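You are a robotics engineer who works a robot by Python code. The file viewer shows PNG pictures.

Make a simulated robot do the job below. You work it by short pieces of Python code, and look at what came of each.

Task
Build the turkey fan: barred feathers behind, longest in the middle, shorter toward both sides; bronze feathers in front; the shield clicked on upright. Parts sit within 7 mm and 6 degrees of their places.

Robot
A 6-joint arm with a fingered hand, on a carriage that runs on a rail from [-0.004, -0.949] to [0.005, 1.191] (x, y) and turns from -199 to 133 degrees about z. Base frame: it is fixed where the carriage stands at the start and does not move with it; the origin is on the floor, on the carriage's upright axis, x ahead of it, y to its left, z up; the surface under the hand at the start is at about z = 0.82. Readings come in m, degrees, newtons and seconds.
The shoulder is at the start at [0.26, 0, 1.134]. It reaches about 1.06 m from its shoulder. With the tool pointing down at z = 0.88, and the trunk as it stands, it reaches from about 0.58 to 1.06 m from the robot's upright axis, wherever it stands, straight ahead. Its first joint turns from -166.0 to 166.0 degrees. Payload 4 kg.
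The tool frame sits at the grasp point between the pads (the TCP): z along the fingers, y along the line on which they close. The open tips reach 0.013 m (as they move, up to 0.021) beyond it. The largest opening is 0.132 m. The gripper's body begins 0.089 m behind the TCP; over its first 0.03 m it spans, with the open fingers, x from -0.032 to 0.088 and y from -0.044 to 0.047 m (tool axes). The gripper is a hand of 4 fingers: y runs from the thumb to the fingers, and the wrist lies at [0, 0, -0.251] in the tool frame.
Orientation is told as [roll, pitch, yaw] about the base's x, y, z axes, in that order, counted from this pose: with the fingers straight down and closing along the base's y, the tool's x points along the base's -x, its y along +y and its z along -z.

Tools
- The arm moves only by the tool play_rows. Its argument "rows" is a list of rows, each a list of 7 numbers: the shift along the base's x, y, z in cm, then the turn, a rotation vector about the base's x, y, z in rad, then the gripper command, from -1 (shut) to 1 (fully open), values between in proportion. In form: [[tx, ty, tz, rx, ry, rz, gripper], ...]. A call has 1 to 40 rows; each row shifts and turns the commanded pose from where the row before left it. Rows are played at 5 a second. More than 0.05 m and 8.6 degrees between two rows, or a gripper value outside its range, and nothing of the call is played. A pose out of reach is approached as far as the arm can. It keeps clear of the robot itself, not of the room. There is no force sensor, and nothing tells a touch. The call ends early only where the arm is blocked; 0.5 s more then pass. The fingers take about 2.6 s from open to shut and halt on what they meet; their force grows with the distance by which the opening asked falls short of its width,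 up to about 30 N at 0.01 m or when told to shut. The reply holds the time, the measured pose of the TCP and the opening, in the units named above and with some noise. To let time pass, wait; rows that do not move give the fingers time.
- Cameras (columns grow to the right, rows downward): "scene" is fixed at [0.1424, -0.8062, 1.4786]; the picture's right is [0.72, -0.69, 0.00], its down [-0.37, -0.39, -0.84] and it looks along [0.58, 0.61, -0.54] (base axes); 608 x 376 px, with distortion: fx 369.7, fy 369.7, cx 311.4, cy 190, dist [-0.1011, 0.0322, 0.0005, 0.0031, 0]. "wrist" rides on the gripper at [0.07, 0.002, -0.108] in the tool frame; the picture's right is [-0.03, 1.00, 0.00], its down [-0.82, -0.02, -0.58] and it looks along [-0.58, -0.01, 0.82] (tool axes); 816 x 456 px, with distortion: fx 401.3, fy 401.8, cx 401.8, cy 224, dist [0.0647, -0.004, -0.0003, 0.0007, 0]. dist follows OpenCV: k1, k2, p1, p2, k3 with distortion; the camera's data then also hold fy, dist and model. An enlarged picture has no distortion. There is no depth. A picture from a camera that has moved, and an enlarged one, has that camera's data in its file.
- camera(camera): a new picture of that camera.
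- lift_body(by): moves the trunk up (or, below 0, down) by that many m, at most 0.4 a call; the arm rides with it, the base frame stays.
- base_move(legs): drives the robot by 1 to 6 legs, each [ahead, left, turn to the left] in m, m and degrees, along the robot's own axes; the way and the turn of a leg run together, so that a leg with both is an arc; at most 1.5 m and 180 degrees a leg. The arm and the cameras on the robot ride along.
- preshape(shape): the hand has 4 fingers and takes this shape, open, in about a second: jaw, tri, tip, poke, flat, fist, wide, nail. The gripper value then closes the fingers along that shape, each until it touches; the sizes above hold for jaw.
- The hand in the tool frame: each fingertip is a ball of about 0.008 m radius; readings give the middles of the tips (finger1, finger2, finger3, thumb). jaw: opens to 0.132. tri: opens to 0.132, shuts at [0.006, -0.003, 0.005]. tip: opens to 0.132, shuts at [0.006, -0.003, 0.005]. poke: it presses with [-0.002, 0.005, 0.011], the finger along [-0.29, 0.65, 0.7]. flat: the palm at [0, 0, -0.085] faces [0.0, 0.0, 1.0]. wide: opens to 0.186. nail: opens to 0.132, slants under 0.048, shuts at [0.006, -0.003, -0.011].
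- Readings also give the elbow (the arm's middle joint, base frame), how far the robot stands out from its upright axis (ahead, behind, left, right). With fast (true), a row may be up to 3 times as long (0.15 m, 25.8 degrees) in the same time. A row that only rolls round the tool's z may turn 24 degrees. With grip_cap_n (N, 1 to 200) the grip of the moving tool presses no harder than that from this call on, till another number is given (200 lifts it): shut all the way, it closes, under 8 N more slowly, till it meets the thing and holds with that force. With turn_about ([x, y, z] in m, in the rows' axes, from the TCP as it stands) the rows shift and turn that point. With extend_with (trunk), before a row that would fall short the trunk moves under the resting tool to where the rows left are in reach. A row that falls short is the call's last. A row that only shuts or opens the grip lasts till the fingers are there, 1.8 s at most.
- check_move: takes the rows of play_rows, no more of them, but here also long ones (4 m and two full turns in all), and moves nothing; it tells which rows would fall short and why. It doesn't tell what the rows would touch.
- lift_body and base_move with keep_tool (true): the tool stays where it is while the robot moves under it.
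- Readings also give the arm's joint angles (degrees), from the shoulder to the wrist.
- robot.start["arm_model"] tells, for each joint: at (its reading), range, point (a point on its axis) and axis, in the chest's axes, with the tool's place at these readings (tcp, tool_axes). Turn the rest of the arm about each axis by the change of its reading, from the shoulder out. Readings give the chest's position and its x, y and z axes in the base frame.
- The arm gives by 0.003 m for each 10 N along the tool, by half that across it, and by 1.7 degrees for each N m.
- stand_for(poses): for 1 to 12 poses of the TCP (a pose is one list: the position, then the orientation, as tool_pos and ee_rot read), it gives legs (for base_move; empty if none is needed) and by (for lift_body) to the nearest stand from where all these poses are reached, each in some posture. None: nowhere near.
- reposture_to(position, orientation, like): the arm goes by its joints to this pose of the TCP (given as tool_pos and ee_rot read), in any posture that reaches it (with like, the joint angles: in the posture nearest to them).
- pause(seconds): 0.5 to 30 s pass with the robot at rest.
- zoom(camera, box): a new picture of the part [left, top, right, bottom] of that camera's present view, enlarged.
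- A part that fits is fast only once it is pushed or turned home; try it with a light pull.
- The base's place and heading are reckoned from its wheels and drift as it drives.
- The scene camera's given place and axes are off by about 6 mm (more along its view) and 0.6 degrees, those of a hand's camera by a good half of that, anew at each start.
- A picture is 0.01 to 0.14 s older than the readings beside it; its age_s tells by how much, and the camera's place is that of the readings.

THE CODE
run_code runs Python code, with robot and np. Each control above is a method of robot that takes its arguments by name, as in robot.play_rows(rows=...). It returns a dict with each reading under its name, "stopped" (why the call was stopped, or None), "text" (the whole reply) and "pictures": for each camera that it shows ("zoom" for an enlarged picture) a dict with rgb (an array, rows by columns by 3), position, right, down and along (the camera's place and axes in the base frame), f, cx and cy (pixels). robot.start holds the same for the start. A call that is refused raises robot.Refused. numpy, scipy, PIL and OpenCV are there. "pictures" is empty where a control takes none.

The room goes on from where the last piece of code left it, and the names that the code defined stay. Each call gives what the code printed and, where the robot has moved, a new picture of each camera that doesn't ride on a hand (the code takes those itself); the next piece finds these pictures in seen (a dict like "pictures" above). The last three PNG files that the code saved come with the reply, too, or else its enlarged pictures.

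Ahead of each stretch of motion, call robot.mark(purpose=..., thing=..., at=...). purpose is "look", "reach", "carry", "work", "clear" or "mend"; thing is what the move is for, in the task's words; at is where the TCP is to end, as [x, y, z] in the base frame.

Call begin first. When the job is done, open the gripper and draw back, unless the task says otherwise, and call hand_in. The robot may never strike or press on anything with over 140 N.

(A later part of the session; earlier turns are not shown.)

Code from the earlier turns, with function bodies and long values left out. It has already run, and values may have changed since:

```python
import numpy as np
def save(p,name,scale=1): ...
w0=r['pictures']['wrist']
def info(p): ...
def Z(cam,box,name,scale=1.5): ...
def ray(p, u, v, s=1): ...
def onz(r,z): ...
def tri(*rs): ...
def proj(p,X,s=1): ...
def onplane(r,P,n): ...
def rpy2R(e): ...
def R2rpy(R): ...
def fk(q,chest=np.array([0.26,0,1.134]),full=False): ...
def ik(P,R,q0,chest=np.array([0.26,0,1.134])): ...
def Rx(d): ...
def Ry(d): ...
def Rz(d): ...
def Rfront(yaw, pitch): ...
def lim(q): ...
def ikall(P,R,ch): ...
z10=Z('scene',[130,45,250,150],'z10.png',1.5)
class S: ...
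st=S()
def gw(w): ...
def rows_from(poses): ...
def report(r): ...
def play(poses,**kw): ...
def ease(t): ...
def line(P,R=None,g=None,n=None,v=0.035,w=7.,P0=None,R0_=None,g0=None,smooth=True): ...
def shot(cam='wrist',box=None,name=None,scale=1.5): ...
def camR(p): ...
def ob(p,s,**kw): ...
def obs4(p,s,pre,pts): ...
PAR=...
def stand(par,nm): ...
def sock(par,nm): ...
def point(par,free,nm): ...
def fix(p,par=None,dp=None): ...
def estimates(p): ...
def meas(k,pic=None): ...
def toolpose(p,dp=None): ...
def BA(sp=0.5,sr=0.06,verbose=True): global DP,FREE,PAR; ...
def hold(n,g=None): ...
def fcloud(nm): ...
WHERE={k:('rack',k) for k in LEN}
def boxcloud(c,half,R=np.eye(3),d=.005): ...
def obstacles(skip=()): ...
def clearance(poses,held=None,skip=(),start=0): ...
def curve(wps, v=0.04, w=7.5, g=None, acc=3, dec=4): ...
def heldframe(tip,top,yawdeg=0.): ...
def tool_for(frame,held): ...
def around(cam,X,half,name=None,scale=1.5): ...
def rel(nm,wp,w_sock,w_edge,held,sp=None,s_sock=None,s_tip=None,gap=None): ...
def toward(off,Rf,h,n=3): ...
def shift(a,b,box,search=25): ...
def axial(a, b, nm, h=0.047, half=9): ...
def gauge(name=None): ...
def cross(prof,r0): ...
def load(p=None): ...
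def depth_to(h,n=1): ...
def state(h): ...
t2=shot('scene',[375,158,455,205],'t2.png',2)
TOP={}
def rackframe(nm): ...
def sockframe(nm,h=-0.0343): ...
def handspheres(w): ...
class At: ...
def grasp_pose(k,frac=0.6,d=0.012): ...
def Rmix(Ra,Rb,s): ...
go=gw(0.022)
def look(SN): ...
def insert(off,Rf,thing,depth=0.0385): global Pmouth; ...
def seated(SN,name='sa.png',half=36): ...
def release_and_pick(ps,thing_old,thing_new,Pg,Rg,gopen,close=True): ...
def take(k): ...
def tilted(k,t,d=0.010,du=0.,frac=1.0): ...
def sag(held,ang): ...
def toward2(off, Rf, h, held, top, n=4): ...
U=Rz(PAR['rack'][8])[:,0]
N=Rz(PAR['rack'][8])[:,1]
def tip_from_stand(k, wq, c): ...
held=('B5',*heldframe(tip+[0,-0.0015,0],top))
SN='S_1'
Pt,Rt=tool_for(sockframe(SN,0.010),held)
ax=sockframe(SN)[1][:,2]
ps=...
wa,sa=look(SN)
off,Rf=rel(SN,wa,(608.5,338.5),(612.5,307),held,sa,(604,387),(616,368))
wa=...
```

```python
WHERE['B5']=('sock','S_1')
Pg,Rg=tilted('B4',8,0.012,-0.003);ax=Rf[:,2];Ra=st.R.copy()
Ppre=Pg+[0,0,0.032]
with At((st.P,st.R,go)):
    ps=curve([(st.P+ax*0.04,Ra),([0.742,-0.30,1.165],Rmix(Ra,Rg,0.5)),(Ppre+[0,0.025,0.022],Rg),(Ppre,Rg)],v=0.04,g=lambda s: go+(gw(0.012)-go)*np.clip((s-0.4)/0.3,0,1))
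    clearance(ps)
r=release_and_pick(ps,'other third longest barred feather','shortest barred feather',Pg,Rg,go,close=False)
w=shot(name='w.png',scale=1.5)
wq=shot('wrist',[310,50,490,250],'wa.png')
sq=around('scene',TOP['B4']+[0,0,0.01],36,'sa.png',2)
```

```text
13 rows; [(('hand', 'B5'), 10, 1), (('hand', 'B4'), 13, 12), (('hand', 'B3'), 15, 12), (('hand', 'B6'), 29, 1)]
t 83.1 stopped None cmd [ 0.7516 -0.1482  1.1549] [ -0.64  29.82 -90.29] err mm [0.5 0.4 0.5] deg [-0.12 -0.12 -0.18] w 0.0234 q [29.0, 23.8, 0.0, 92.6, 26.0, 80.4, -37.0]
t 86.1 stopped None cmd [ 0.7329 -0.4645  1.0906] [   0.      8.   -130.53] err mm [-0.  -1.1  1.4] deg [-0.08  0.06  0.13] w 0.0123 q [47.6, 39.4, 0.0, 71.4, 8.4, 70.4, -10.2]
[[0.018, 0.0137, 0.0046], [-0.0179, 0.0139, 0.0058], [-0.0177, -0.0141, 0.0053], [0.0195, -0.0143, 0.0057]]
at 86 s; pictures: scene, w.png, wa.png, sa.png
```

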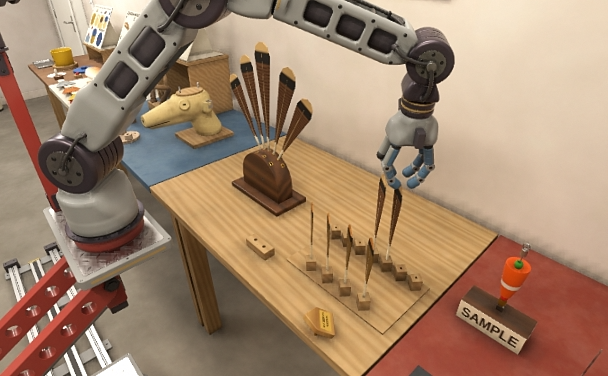

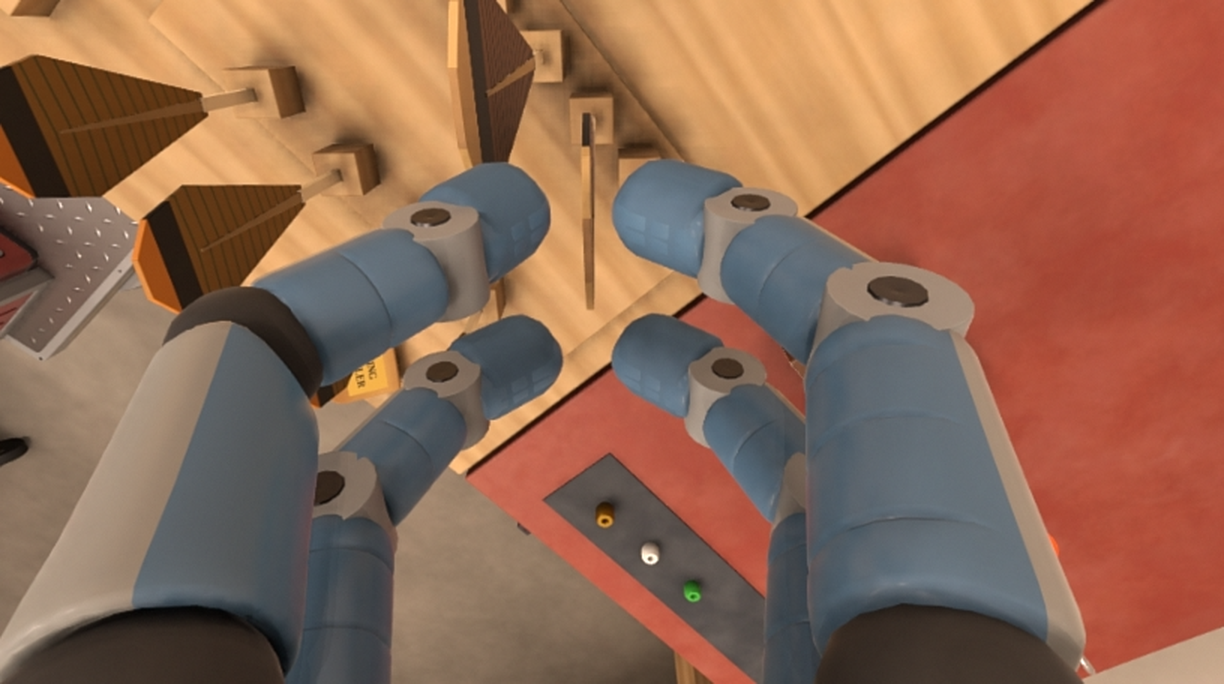

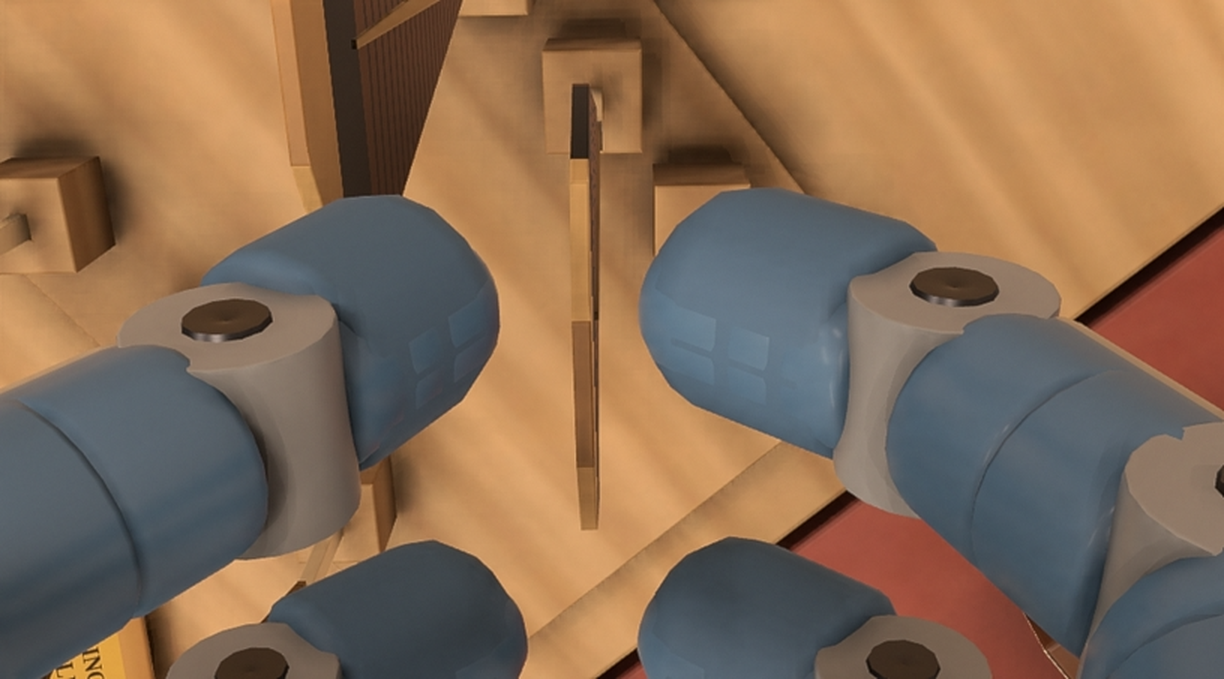

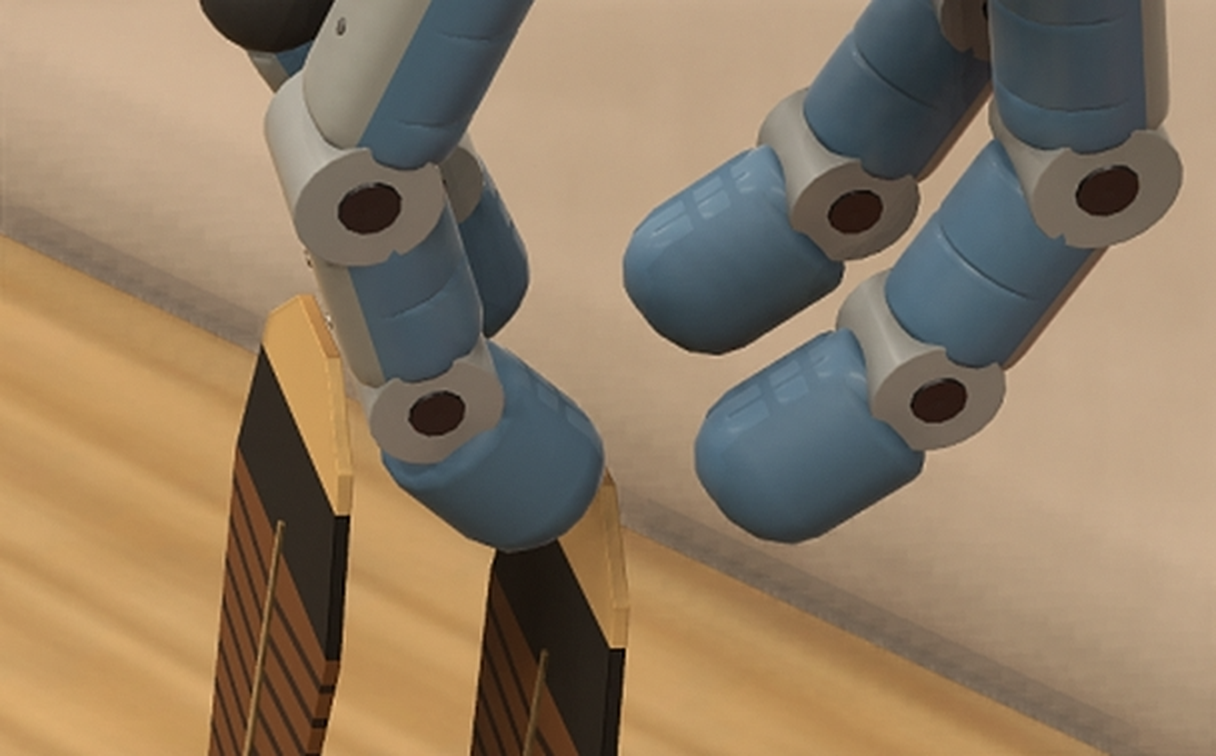

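```python
P,R=toolpose(wq);fw=fix(wq)
for c,x in [((569.5,312),0.018),((583,655),-0.018)]:
    print('finger mid',R.T@(onplane(ray(fw,*c,1.5),P+R[:,2]*0.005,R[:,2])-P)*1e3)
zt=TOP['B4'][2]
for nm,c in [('B4 top +u',(581,321)),('B4 top -u',(586,467)),('B3 top -u',(298,165))]:
    X=onz(ray(fw,*c,1.5),zt);print(nm,R.T@(X-P)*1e3,'rel Pg u,n',(X-Pg)@U*1e3,(X-Pg)@N*1e3)
print('err',(P-st.P)@U,(P-st.P)@N,(P-st.P)[2])
```

```text
finger mid [21.2177  1.1031  5.    ]
finger mid [-17.9838   1.0836   5.    ]
B4 top +u [12.2036  1.4322 22.6742] rel Pg u,n 13.94426185574255 -1.0273823198434184
B4 top -u [-4.0055  1.5098 20.4084] rel Pg u,n -2.422011026093927 -1.1621639070842162
B3 top -u [ 28.2214 -26.0035  24.9077] rel Pg u,n 30.021022463168926 26.46468295596813
err -0.0012858308786864213 0.00035581650288580224 0.0008147119335881747
at 86 s; pictures: none, as the robot has not moved
```

```python
Pg2=Pg+U*0.0025-N*0.0005-[0,0,0.0005]
P0=st.P.copy()
ps=[(Pg2-N*0.001+[0,0,0.026],Rg,gw(0.011)),(Pg2-N*0.001+[0,0,0.015],Rg,gw(0.009)),(Pg2-N*0.0008+[0,0,0.005],Rg,gw(0.007)),(Pg2,Rg,gw(0.006)),(Pg2,Rg,-1.)]
clearance(ps)
r=play(ps);print(r['fingertips'])
w=shot(name='w.png',scale=1)
wq=around('wrist',stand(PAR,'B4'),68,'wa.png')
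sq=around('scene',TOP['B4']+[0,0,0.0],36,'sa.png',1.5)
```

```text
5 rows; [(('hand', 'B4'), -2, 4), (('hand', 'B3'), 0, 3)]
t 88.0 stopped None cmd [ 0.7349 -0.4629  1.0581] [   0.      8.   -130.53] err mm [-1.7 -1.9  1.3] deg [-0.14 -0.01  0.11] w 0.004 q [47.4, 40.9, 0.0, 73.8, 8.7, 66.5, -10.6]
[[0.0183, 0.0049, 0.0033], [-0.0182, 0.0048, 0.0033], [-0.0184, -0.0065, 0.0026], [0.0188, -0.0055, 0.003]]
at 88 s; pictures: scene, w.png, wa.png, sa.png
```

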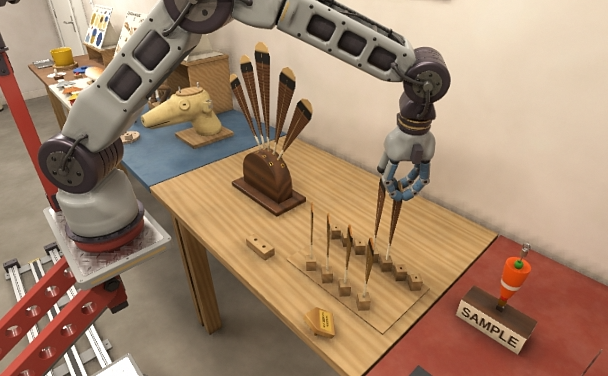

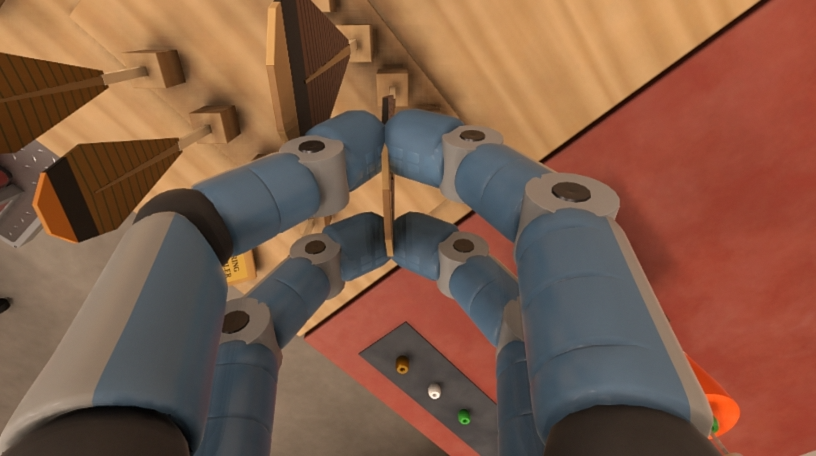

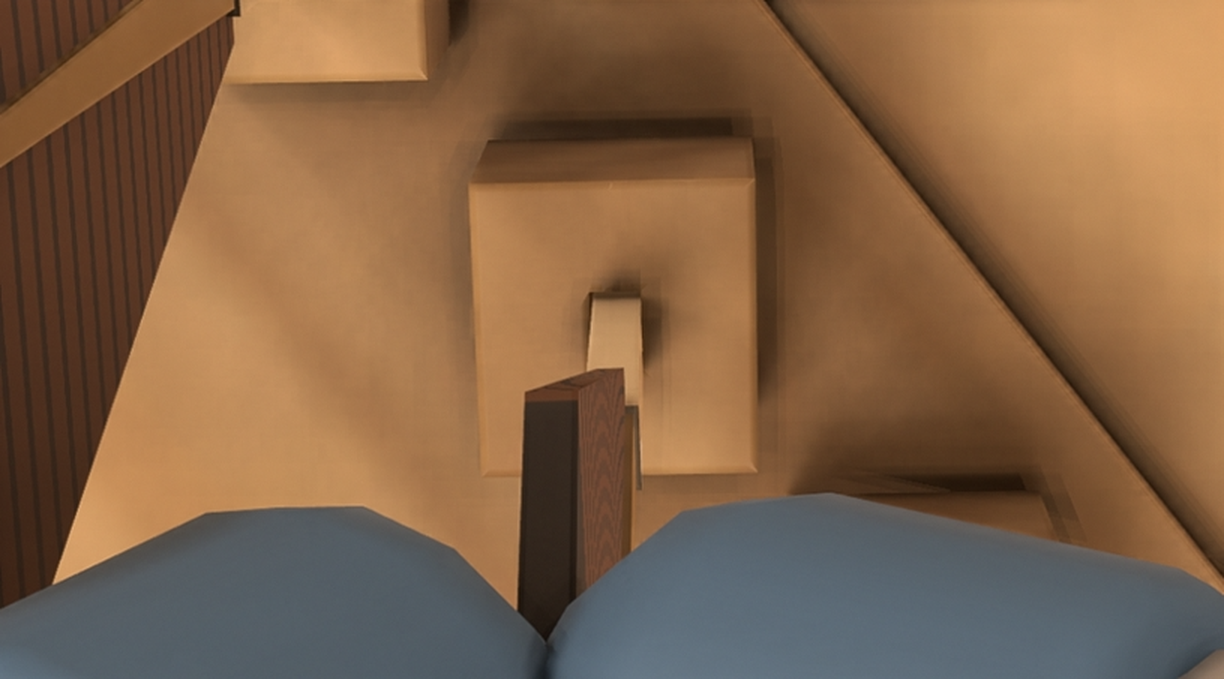

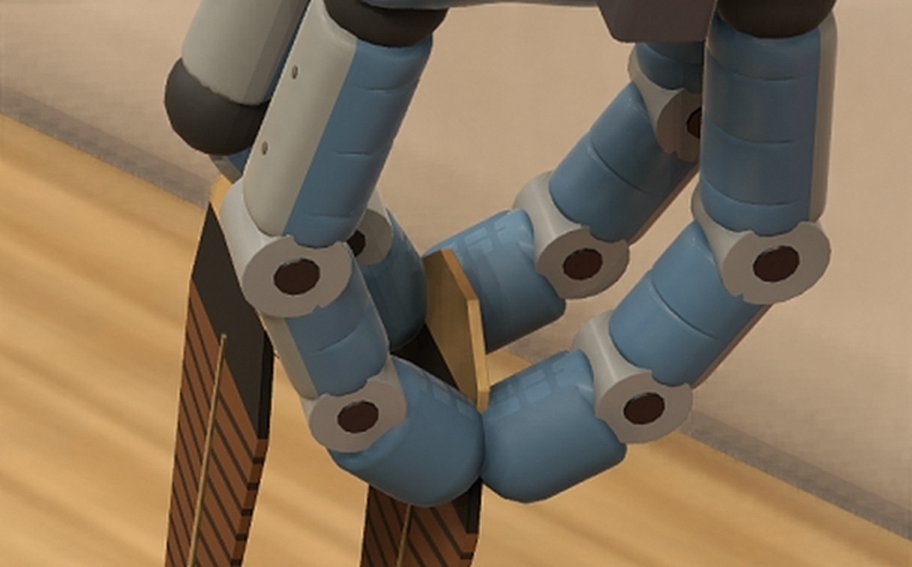

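```python
obs4(wq,1.5,'B4',[(469,184),(756,178),(758,472),(482,477)])
tip=tip_from_stand('B4',wq,(616,298));print(tip)
WHERE['B4']=('hand',None)
P,R=toolpose(wq)
top=tip+R.T@np.array([0,0,1.])*0.225;top[1]=0.0005;print(top)
held0=('B4',*heldframe(tip,top));held=('B4',*heldframe(tip+[-0.001,-0.001,0],top));SN='S_0'
Pt,Rt=tool_for(sockframe(SN,0.010),held);ax=sockframe(SN)[1][:,2];print(Pt,R2rpy(Rt))
P0=st.P.copy();Ra=st.R.copy()
ps=curve([(P0+[0,0,0.045],Ra),([0.694,-0.487,1.135],Ra),([0.67,-0.43,1.17],Rmix(Ra,Rt,0.12)),([0.68,-0.345,1.165],Rmix(Ra,Rt,0.55)),(Pt+[-0.022,-0.036,0.012],Rmix(Ra,Rt,0.96)),(Pt,Rt)],v=0.04)
clearance(ps,held0,start=2)
print(robot.check_move(rows=rows_from(ps))['text'])
```

```text
[-0.0289 -0.0027  0.2288]
[0.0024 0.0005 0.006 ]
[ 0.7499 -0.2273  1.1125] [  1.2582  52.9852 -90.0382]
16 rows; [(('held', 'stands'), 8, 2), (('held', 'mount'), 11, 15), (('held', 'B5'), 16, 15), (('held', 'B3'), 21, 3), (('hand', 'B3'), 22, 2), (('hand', 'B5'), 36, 15), (('held', 'table'), 39, 2)]
every row is in reach
fingertips at the last pose, as now bent (base frame): [[0.755, -0.214, 1.126], [0.755, -0.236, 1.097], [0.744, -0.235, 1.097], [0.744, -0.213, 1.127]]
at 88 s; pictures: scene
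```

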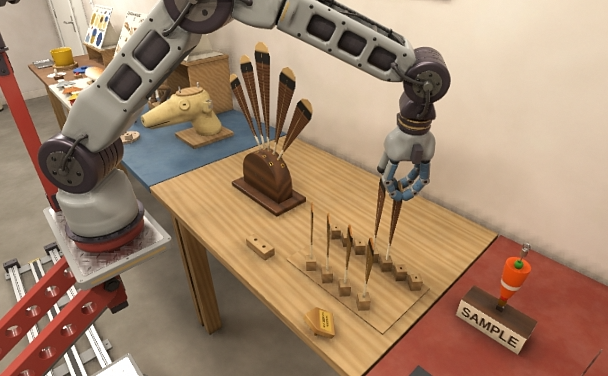

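```python
robot.mark(purpose='carry',thing='shortest barred feather',at=(Pt-ax*0.045).tolist())
r=play(ps);print(r['fingertips'])
wa,sa=look(SN)
print('pred sock',proj(fix(wa),sock(PAR,SN)[0],1.5),proj(fix(sa),sock(PAR,SN)[0],2))
```

```text
t 91.6 stopped None cmd [ 0.7499 -0.2273  1.1125] [  1.26  52.99 -90.04] err mm [-0.1 -0.5 -0. ] deg [ 0.01 -0.03 -0.1 ] w 0.004 q [41.5, 40.5, 0.0, 81.7, 38.0, 96.4, -50.2]
[[0.0183, 0.0049, 0.0033], [-0.0182, 0.0048, 0.0033], [-0.0184, -0.0065, 0.0026], [0.0188, -0.0055, 0.003]]
pred sock [[613.3021 337.7067]] [[607.5706 374.7145]]
at 92 s; pictures: scene, wa.png, sa.png
```

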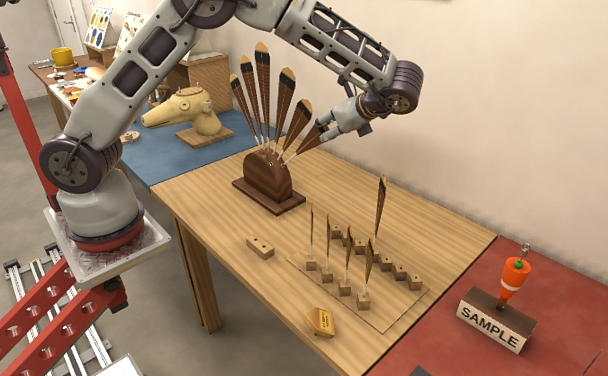

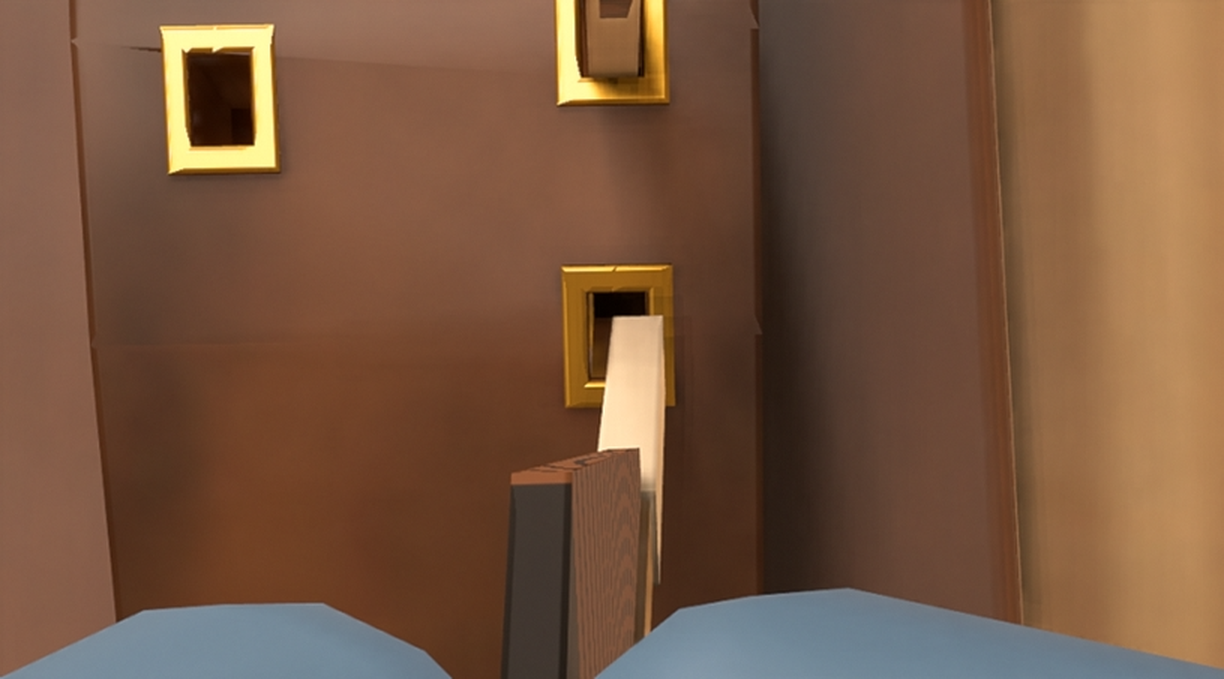

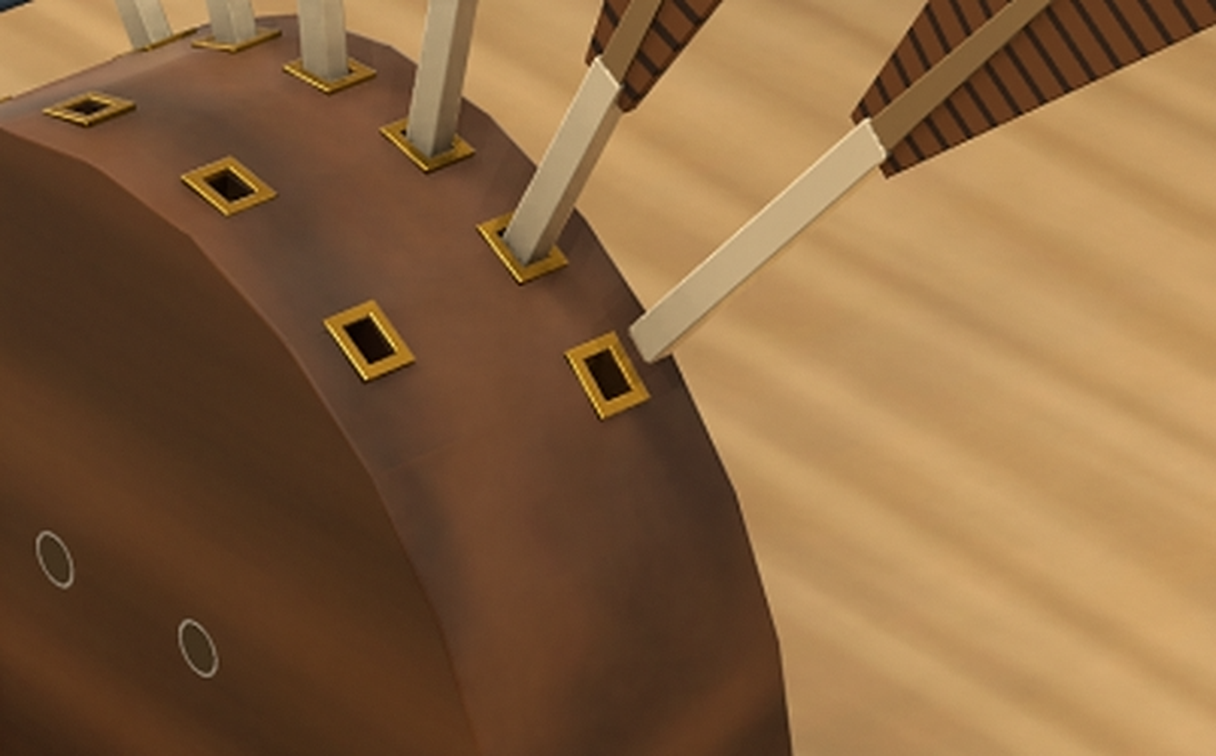

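```python
ob(wa,1.5,S_0=(619,336),F_0=(221,100))
off,Rf=rel(SN,wa,(619,336),(638,316),held,sa,(607,375),(645,342))
if np.abs(off[:2]).max()<0.002:
    r=insert(off,Rf,'shortest barred feather')
    p=seated(SN);wa=around('wrist',sock(PAR,SN)[0],60,'wa.png',1)
```

```text
sock vs model [ 0.13 -0.48 -0.  ] gap kin 10.0 offset u,n,s [ 0.11 -1.64  9.96]
gap scene 10.7 resid px [1.1 0.7] offset [ 0.21 -1.64 10.66]
tilt deg about u,n,s [-0.02  0.07  0.03] tip in tool [-0.0291 -0.0008  0.2283]
t 93.7 stopped None cmd [ 0.7485 -0.1928  1.0774] [  1.26  52.99 -90.04] err mm [-1.1 -3.7  3.5] deg [-0.19 -0.15 -0.05] w 0.0041 q [39.4, 40.0, 0.0, 88.2, 39.1, 90.6, -52.7]
at 94 s; pictures: scene, sa.png, wa.png
```

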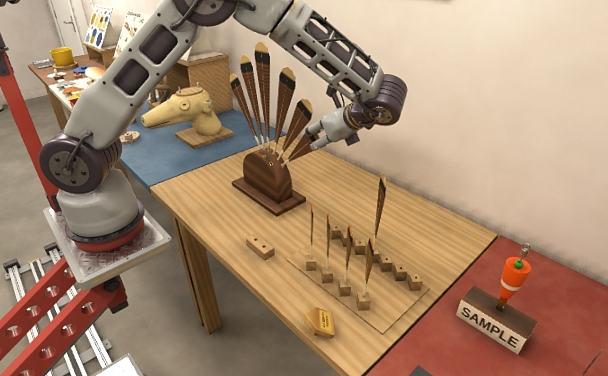

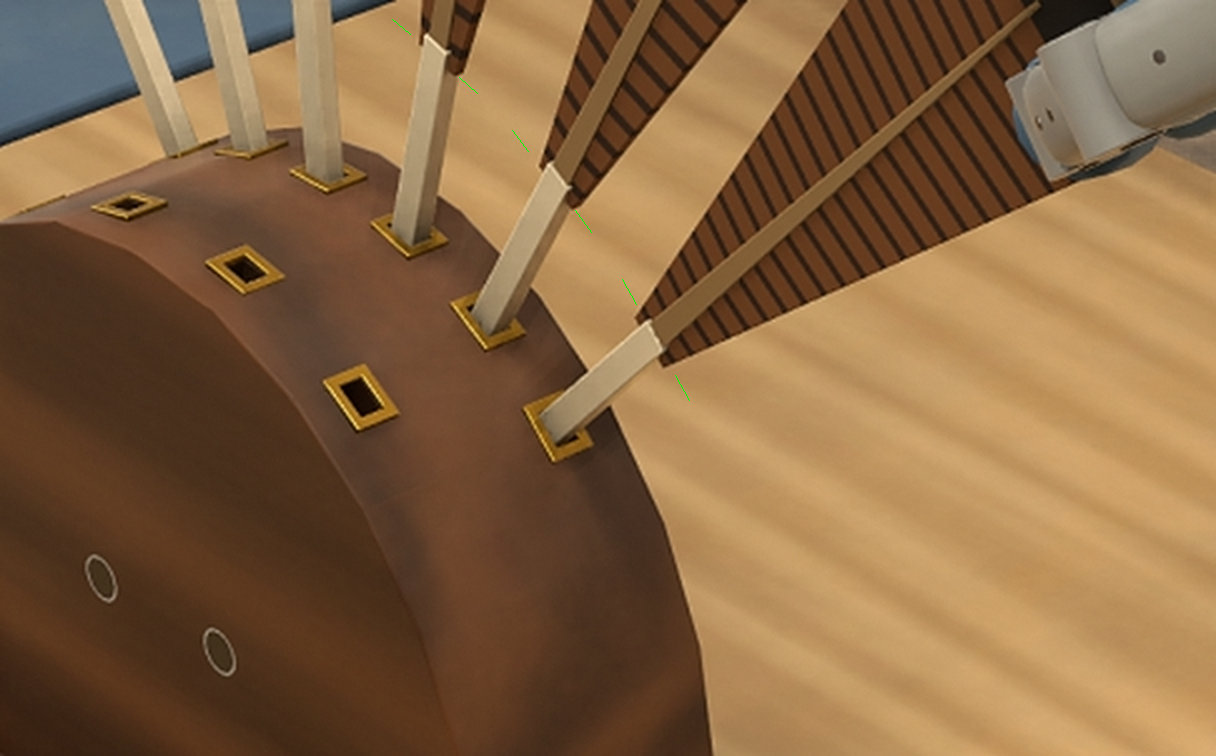

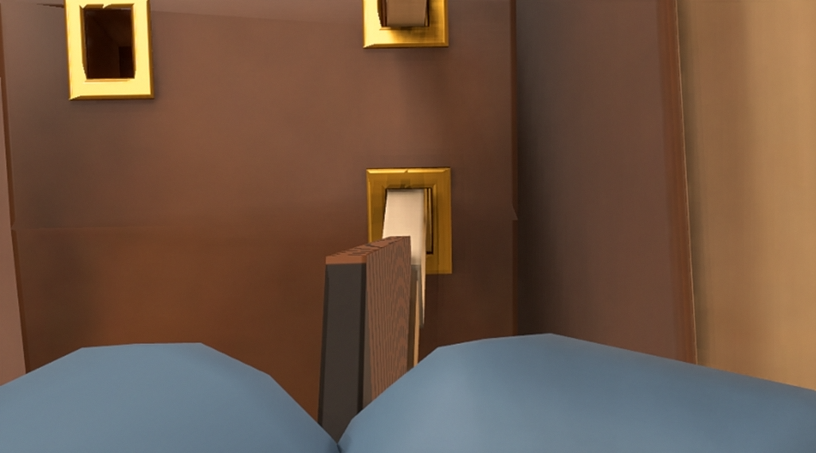

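```python
WHERE['B4']=('sock','S_0')
t2b=shot('scene',[375,158,455,205])
s_,q=shift(t2,t2b,(40,125,90,200));print('B3 top shift px',s_,q)
TOP['B3']=onplane(ray(fix(t2),138+2*s_[0],295+2*s_[1],2),stand(PAR,'B3'),U);TOP['B3'][2]=PAR['rack'][2]+0.2147;print(TOP['B3'],(TOP['B3']-stand(PAR,'B3'))@N)
Pg,Rg=grasp_pose('B3',d=0.015);ax=Rf[:,2];Ra=st.R.copy()
with At((st.P,st.R,go)):
    ps=curve([(st.P+ax*0.04,Ra),([0.742,-0.32,1.13],Rmix(Ra,Rg,0.5)),(Pg+[0,0.012,0.055],Rmix(Ra,Rg,0.97)),(Pg+[0,0,0.026],Rg),(Pg,Rg)],v=0.04)
    clearance(ps)
r=release_and_pick(ps,'shortest barred feather','other shortest barred feather',Pg,Rg,go)
w=shot(name='w.png',scale=1)
wq=around('wrist',stand(PAR,'B3'),68,'wa.png')
```

```text
B3 top shift px [-0.121  0.159] 0.9605395793914795
[ 0.7357 -0.4198  1.0709] -0.003102889633104377
15 rows; [(('hand', 'B4'), 8, 0), (('hand', 'B3'), 9, 14), (('hand', 'B5'), 25, 0)]
t 95.0 stopped None cmd [ 0.7485 -0.1928  1.0774] [  1.26  52.99 -90.04] err mm [-1.1 -0.8  2.3] deg [-0.09  0.04  0.08] w 0.0228 q [39.3, 40.0, 0.0, 88.5, 39.2, 90.3, -52.7]
t 99.9 stopped None cmd [ 0.7347 -0.419   1.0559] [   0.      0.   -130.53] err mm [-0.7 -0.7  0.7] deg [ 0.42  0.03 -0.27] w 0.0 q [41.6, 36.3, 0.0, 82.1, 0.3, 61.7, -1.0]
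[[0.018, 0.0068, 0.0044], [-0.0182, 0.0058, 0.0053], [-0.018, -0.0047, 0.0043], [0.019, -0.0063, 0.0049]]
at 100 s; pictures: scene, w.png, wa.png
```

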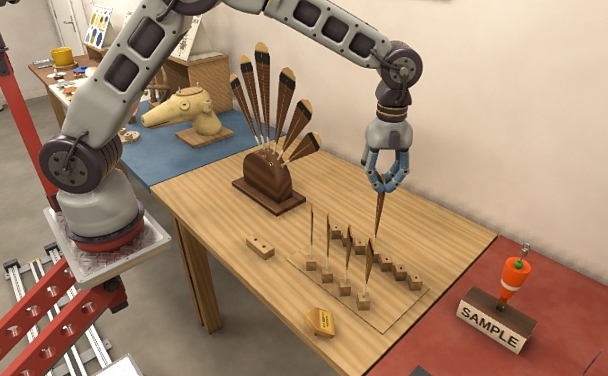

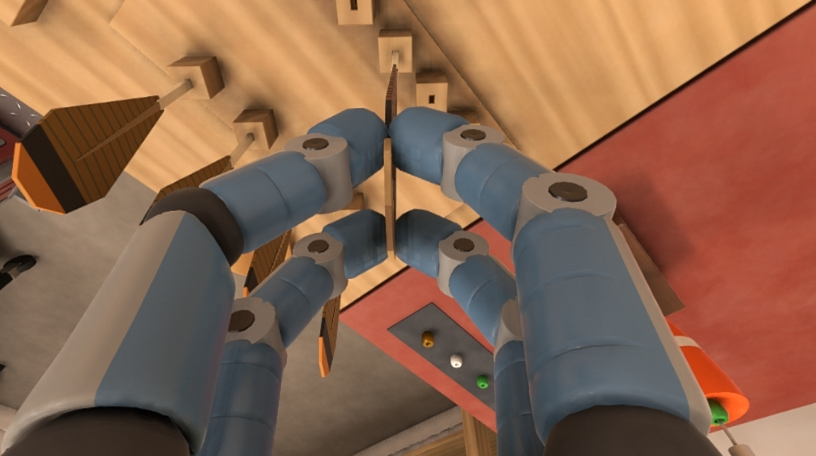

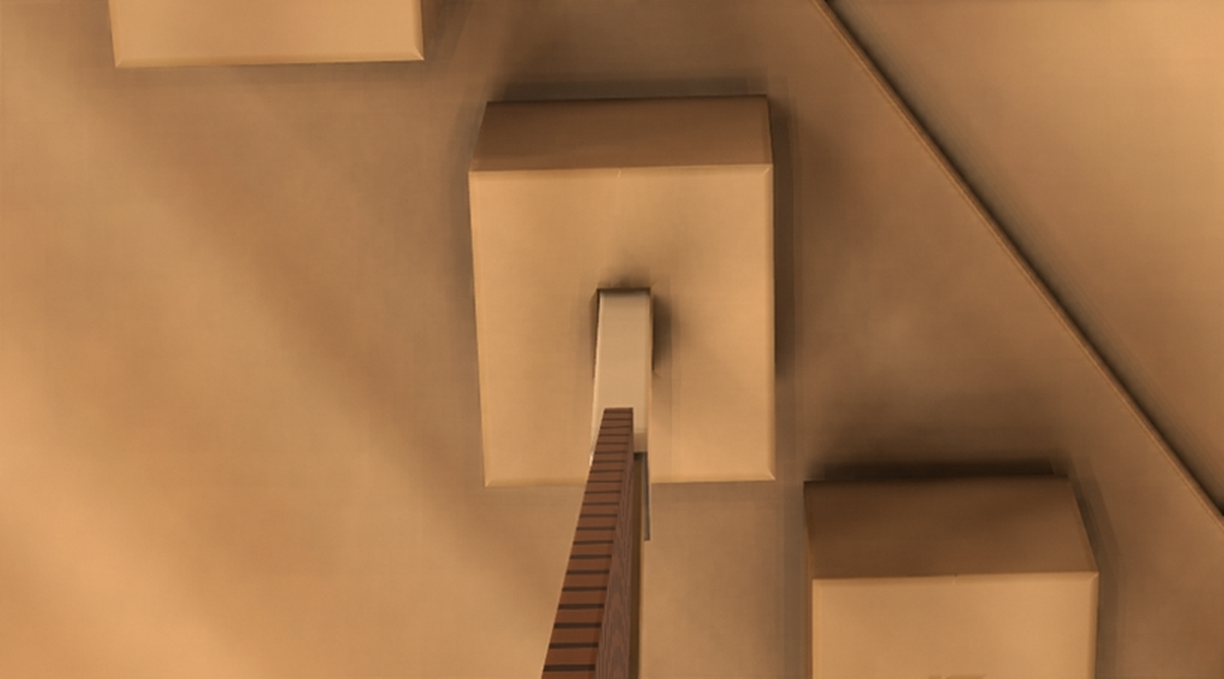

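```python
print('deer ear socket',tri(ray(fix(w0),768,262),ray(fix(z10),565,312,1.5)))
obs4(wq,1.5,'B3',[(469,172),(774,164),(775,480),(485,487)])
obs4(wq,1.5,'B4',[(812,580),(1099,572),None,None])
tip=tip_from_stand('B3',wq,(624.5,292));print(tip)
WHERE['B3']=('hand',None)
top=[tip[0]*0.5,0.0005,0.005]
held0=('B3',*heldframe(tip,top));held=('B3',*heldframe(tip+[0.0,-0.0005,0],top));SN='S_6'
Pt,Rt=tool_for(sockframe(SN,0.010),held);ax=sockframe(SN)[1][:,2];print(Pt,R2rpy(Rt))
P0=st.P.copy();Ra=st.R.copy()
ps=curve([(P0+[0,0,0.045],Ra),([0.70,-0.33,1.16],Rmix(Ra,Rt,0.1)),([0.658,-0.16,1.205],Rmix(Ra,Rt,0.32)),([0.655,0.08,1.20],Rmix(Ra,Rt,0.7)),([0.675,0.21,1.15],Rmix(Ra,Rt,0.95)),(Pt+[-0.04,0,0]+ax*0.014,Rt),(Pt,Rt)],v=0.042)
clearance(ps,held0,start=2)
print(robot.check_move(rows=rows_from(ps))['text'])
```

```text
deer ear socket (array([0.8225, 0.4835, 0.9892]), [8.162045041178958e-05, 8.162045041143713e-05])
[0.     0.0003 0.2288]
[0.7524 0.2403 1.1134] [  0.1758 -44.7401 -90.2924]
24 rows; [(('held', 'stands'), 9, 2), (('held', 'mount'), 11, 23), (('held', 'B1'), 16, 23), (('hand', 'B2'), 28, 11), (('hand', 'B1'), 31, 23)]
every row is in reach
fingertips at the last pose, as now bent (base frame): [[0.758, 0.249, 1.098], [0.758, 0.224, 1.123], [0.747, 0.224, 1.123], [0.746, 0.25, 1.097]]
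at 100 s; pictures: scene
```

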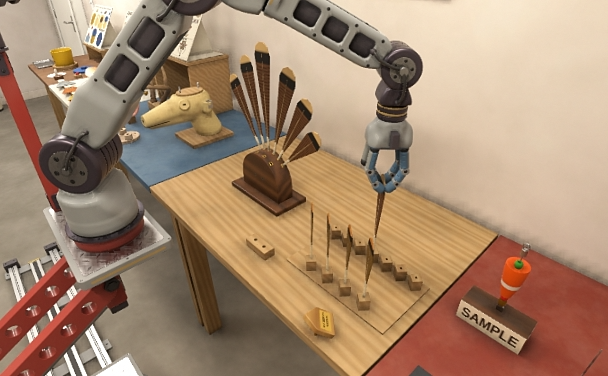

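```python
robot.mark(purpose='carry',thing='other shortest barred feather',at=(Pt-ax*0.045).tolist())
r=play(ps);print(r['fingertips'])
wa,sa=look(SN)
print('pred sock',proj(fix(wa),sock(PAR,SN)[0],1.5),proj(fix(sa),sock(PAR,SN)[0],2))
```

```text
t 105.2 stopped None cmd [0.7524 0.2403 1.1134] [  0.18 -44.74 -90.29] err mm [-0.4 -0.1  2. ] deg [ 0.24 -0.16 -0.15] w 0.0 q [-40.3, 38.5, 0.0, 80.5, -32.4, 92.9, 48.5]
[[0.0184, 0.006, 0.0036], [-0.0182, 0.0058, 0.0053], [-0.018, -0.0047, 0.0043], [0.019, -0.0053, 0.0041]]
pred sock [[610.7563 333.4965]] [[617.0413 371.5149]]
at 105 s; pictures: scene, wa.png, sa.png
```

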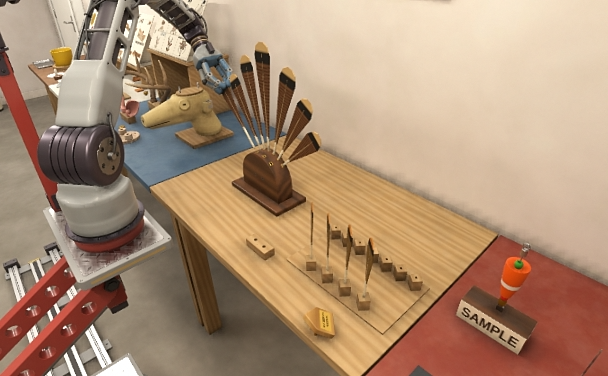

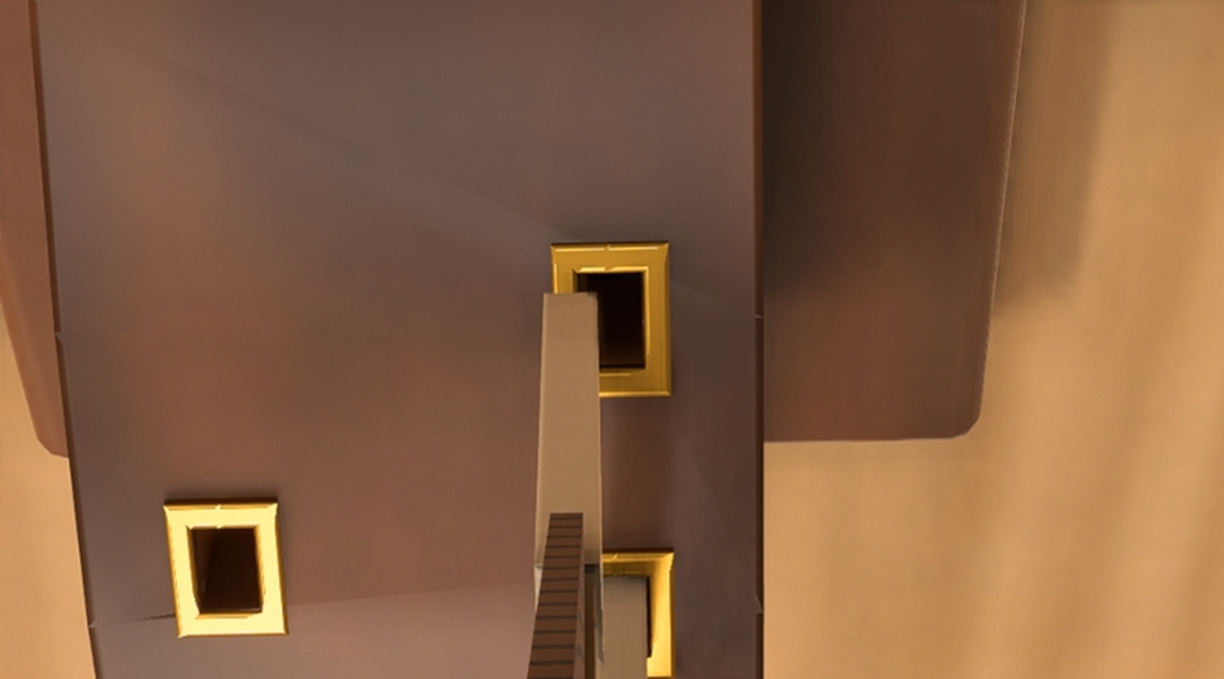

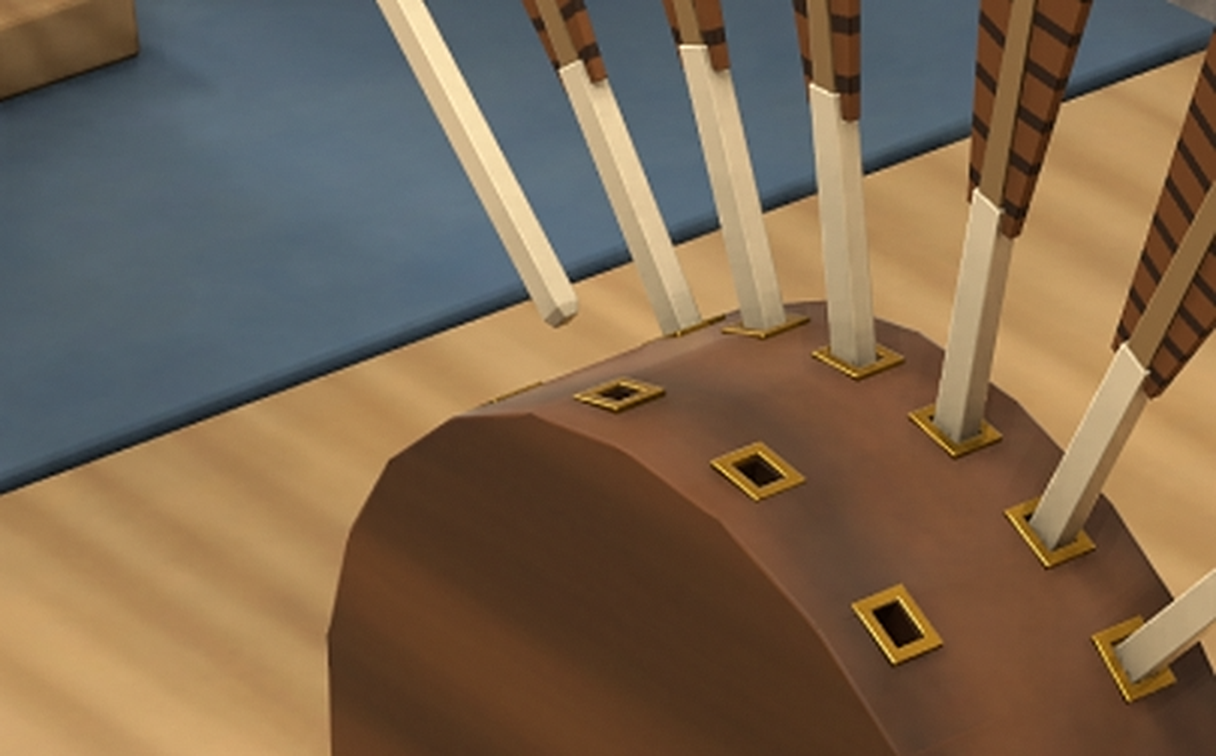

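```python
ob(wa,1.5,S_6=(611.7,320.2),F_3=(226,568))
off,Rf=rel(SN,wa,(611.7,320.2),(570,294),held,sa,(617,371.5),(564,315))
r=play(toward(off,Rf,0.0035))
wa,sa=look(SN)
```

```text
sock vs model [ 0.98 -0.1   0.  ] gap kin 10.7 offset u,n,s [ 1.24  2.98 10.69]
gap scene 11.9 resid px [-1.   0.5] offset [ 1.48  2.95 11.89]
tilt deg about u,n,s [-0.05 -0.23 -0.2 ] tip in tool [ 0.0026 -0.002   0.2276]
t 106.2 stopped None cmd [0.7553 0.2333 1.1085] [  0.18 -44.74 -90.29] err mm [0.4 1.1 1. ] deg [ 0.24 -0.23 -0.08] w 0.0 q [-39.6, 38.6, 0.0, 81.2, -32.8, 91.9, 48.4]
at 106 s; pictures: scene, wa.png, sa.png
```

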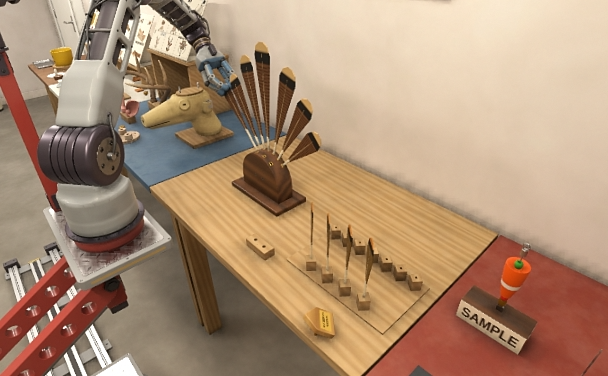

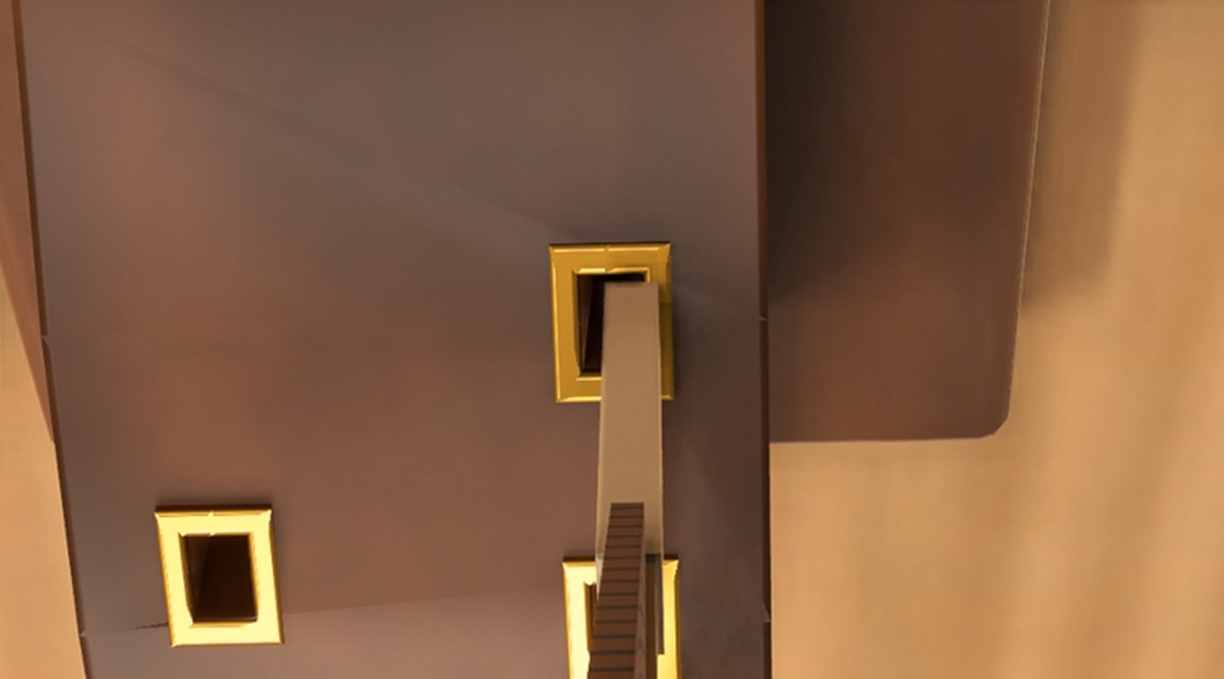

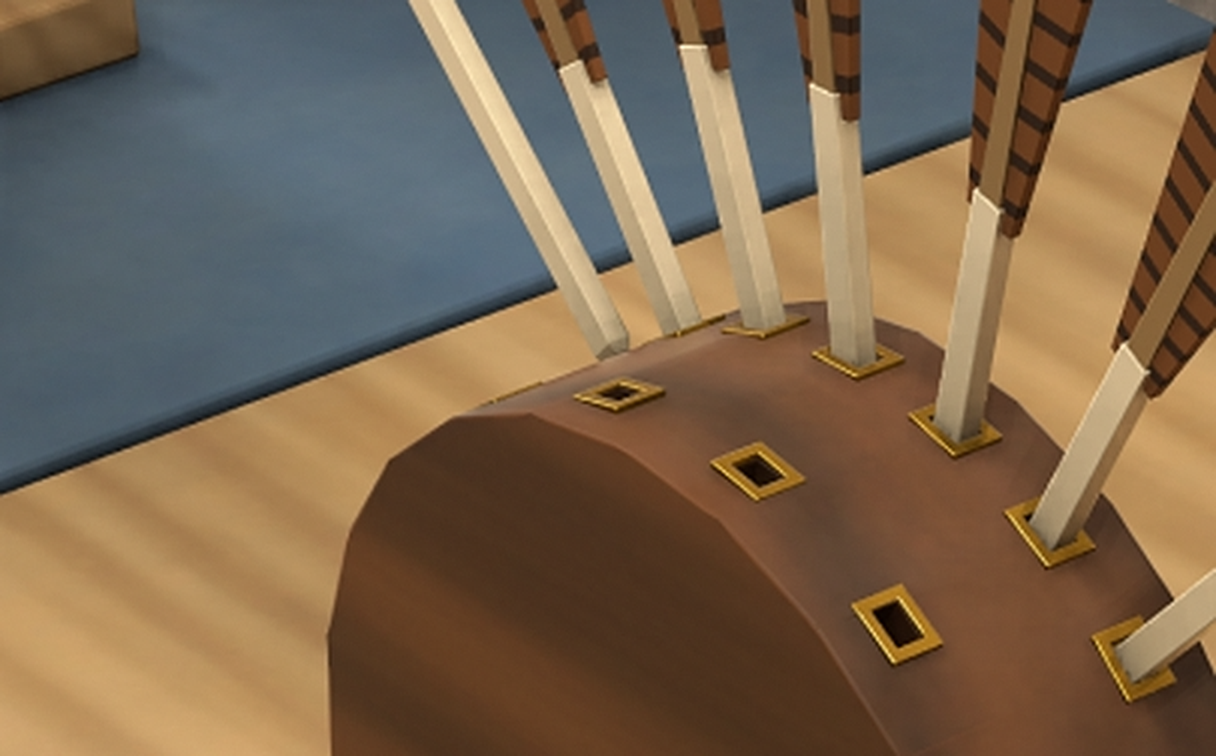

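```python
off,Rf=rel(SN,wa,(612.5,323),(631.5,283),held,sa,(617,371.5),(613,350))
P0=st.P.copy();d=Rf@np.array([-off[0],-0.8*off[1],0]);Pmouth=P0+d-Rf[:,2]*off[2]
robot.mark(purpose='work',thing='other shortest barred feather',at=(Pmouth-Rf[:,2]*0.0385).tolist())
r=play([(Pmouth+Rf[:,2]*h,st.R.copy(),st.g) for h in (0.003,0.0,-0.004)])
wa=around('wrist',sock(PAR,SN)[0],60,'wa.png',1)
```

```text
sock vs model [0.72 0.24 0.  ] gap kin 2.1 offset u,n,s [ 0.39 -1.6   2.05]
gap scene 3.7 resid px [-0.1  0. ] offset [ 0.7  -1.64  3.65]
tilt deg about u,n,s [-0.1  -0.2  -0.19] tip in tool [ 0.0028 -0.002   0.2272]
t 107.0 stopped None cmd [0.754  0.2275 1.1035] [  0.18 -44.74 -90.29] err mm [-0.5  0.5  0.4] deg [ 0.24 -0.23 -0.08] w 0.0 q [-39.3, 38.3, 0.0, 82.7, -32.9, 90.8, 48.8]
at 107 s; pictures: scene, wa.png
```

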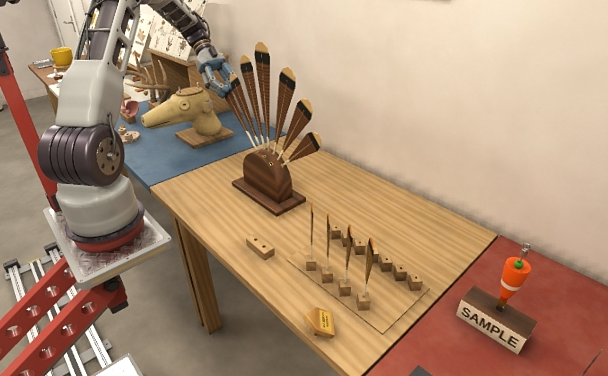

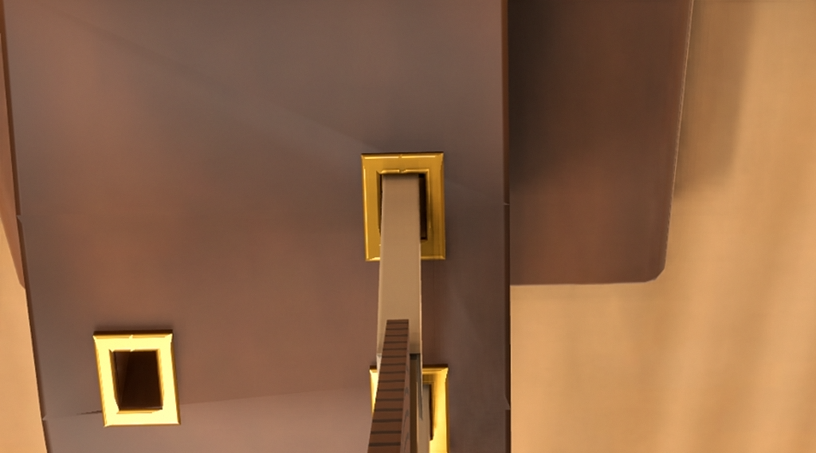

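```python
r=play([(Pmouth+Rf[:,2]*h,st.R.copy(),st.g) for h in (-0.009,-0.017,-0.026,-0.033,-0.037,-0.0385)])
p=seated(SN)
wa=around('wrist',sock(PAR,SN)[0],60,'wa.png',1)
WHERE['B3']=('sock','S_6')
```

```text
t 108.5 stopped None cmd [0.7539 0.2032 1.079 ] [  0.18 -44.74 -90.29] err mm [0.7 3.5 4.9] deg [ 0.24 -0.3   0.09] w 0.0 q [-37.7, 37.9, 0.0, 86.9, -33.9, 86.7, 49.9]
at 109 s; pictures: scene, sa.png, wa.png
```

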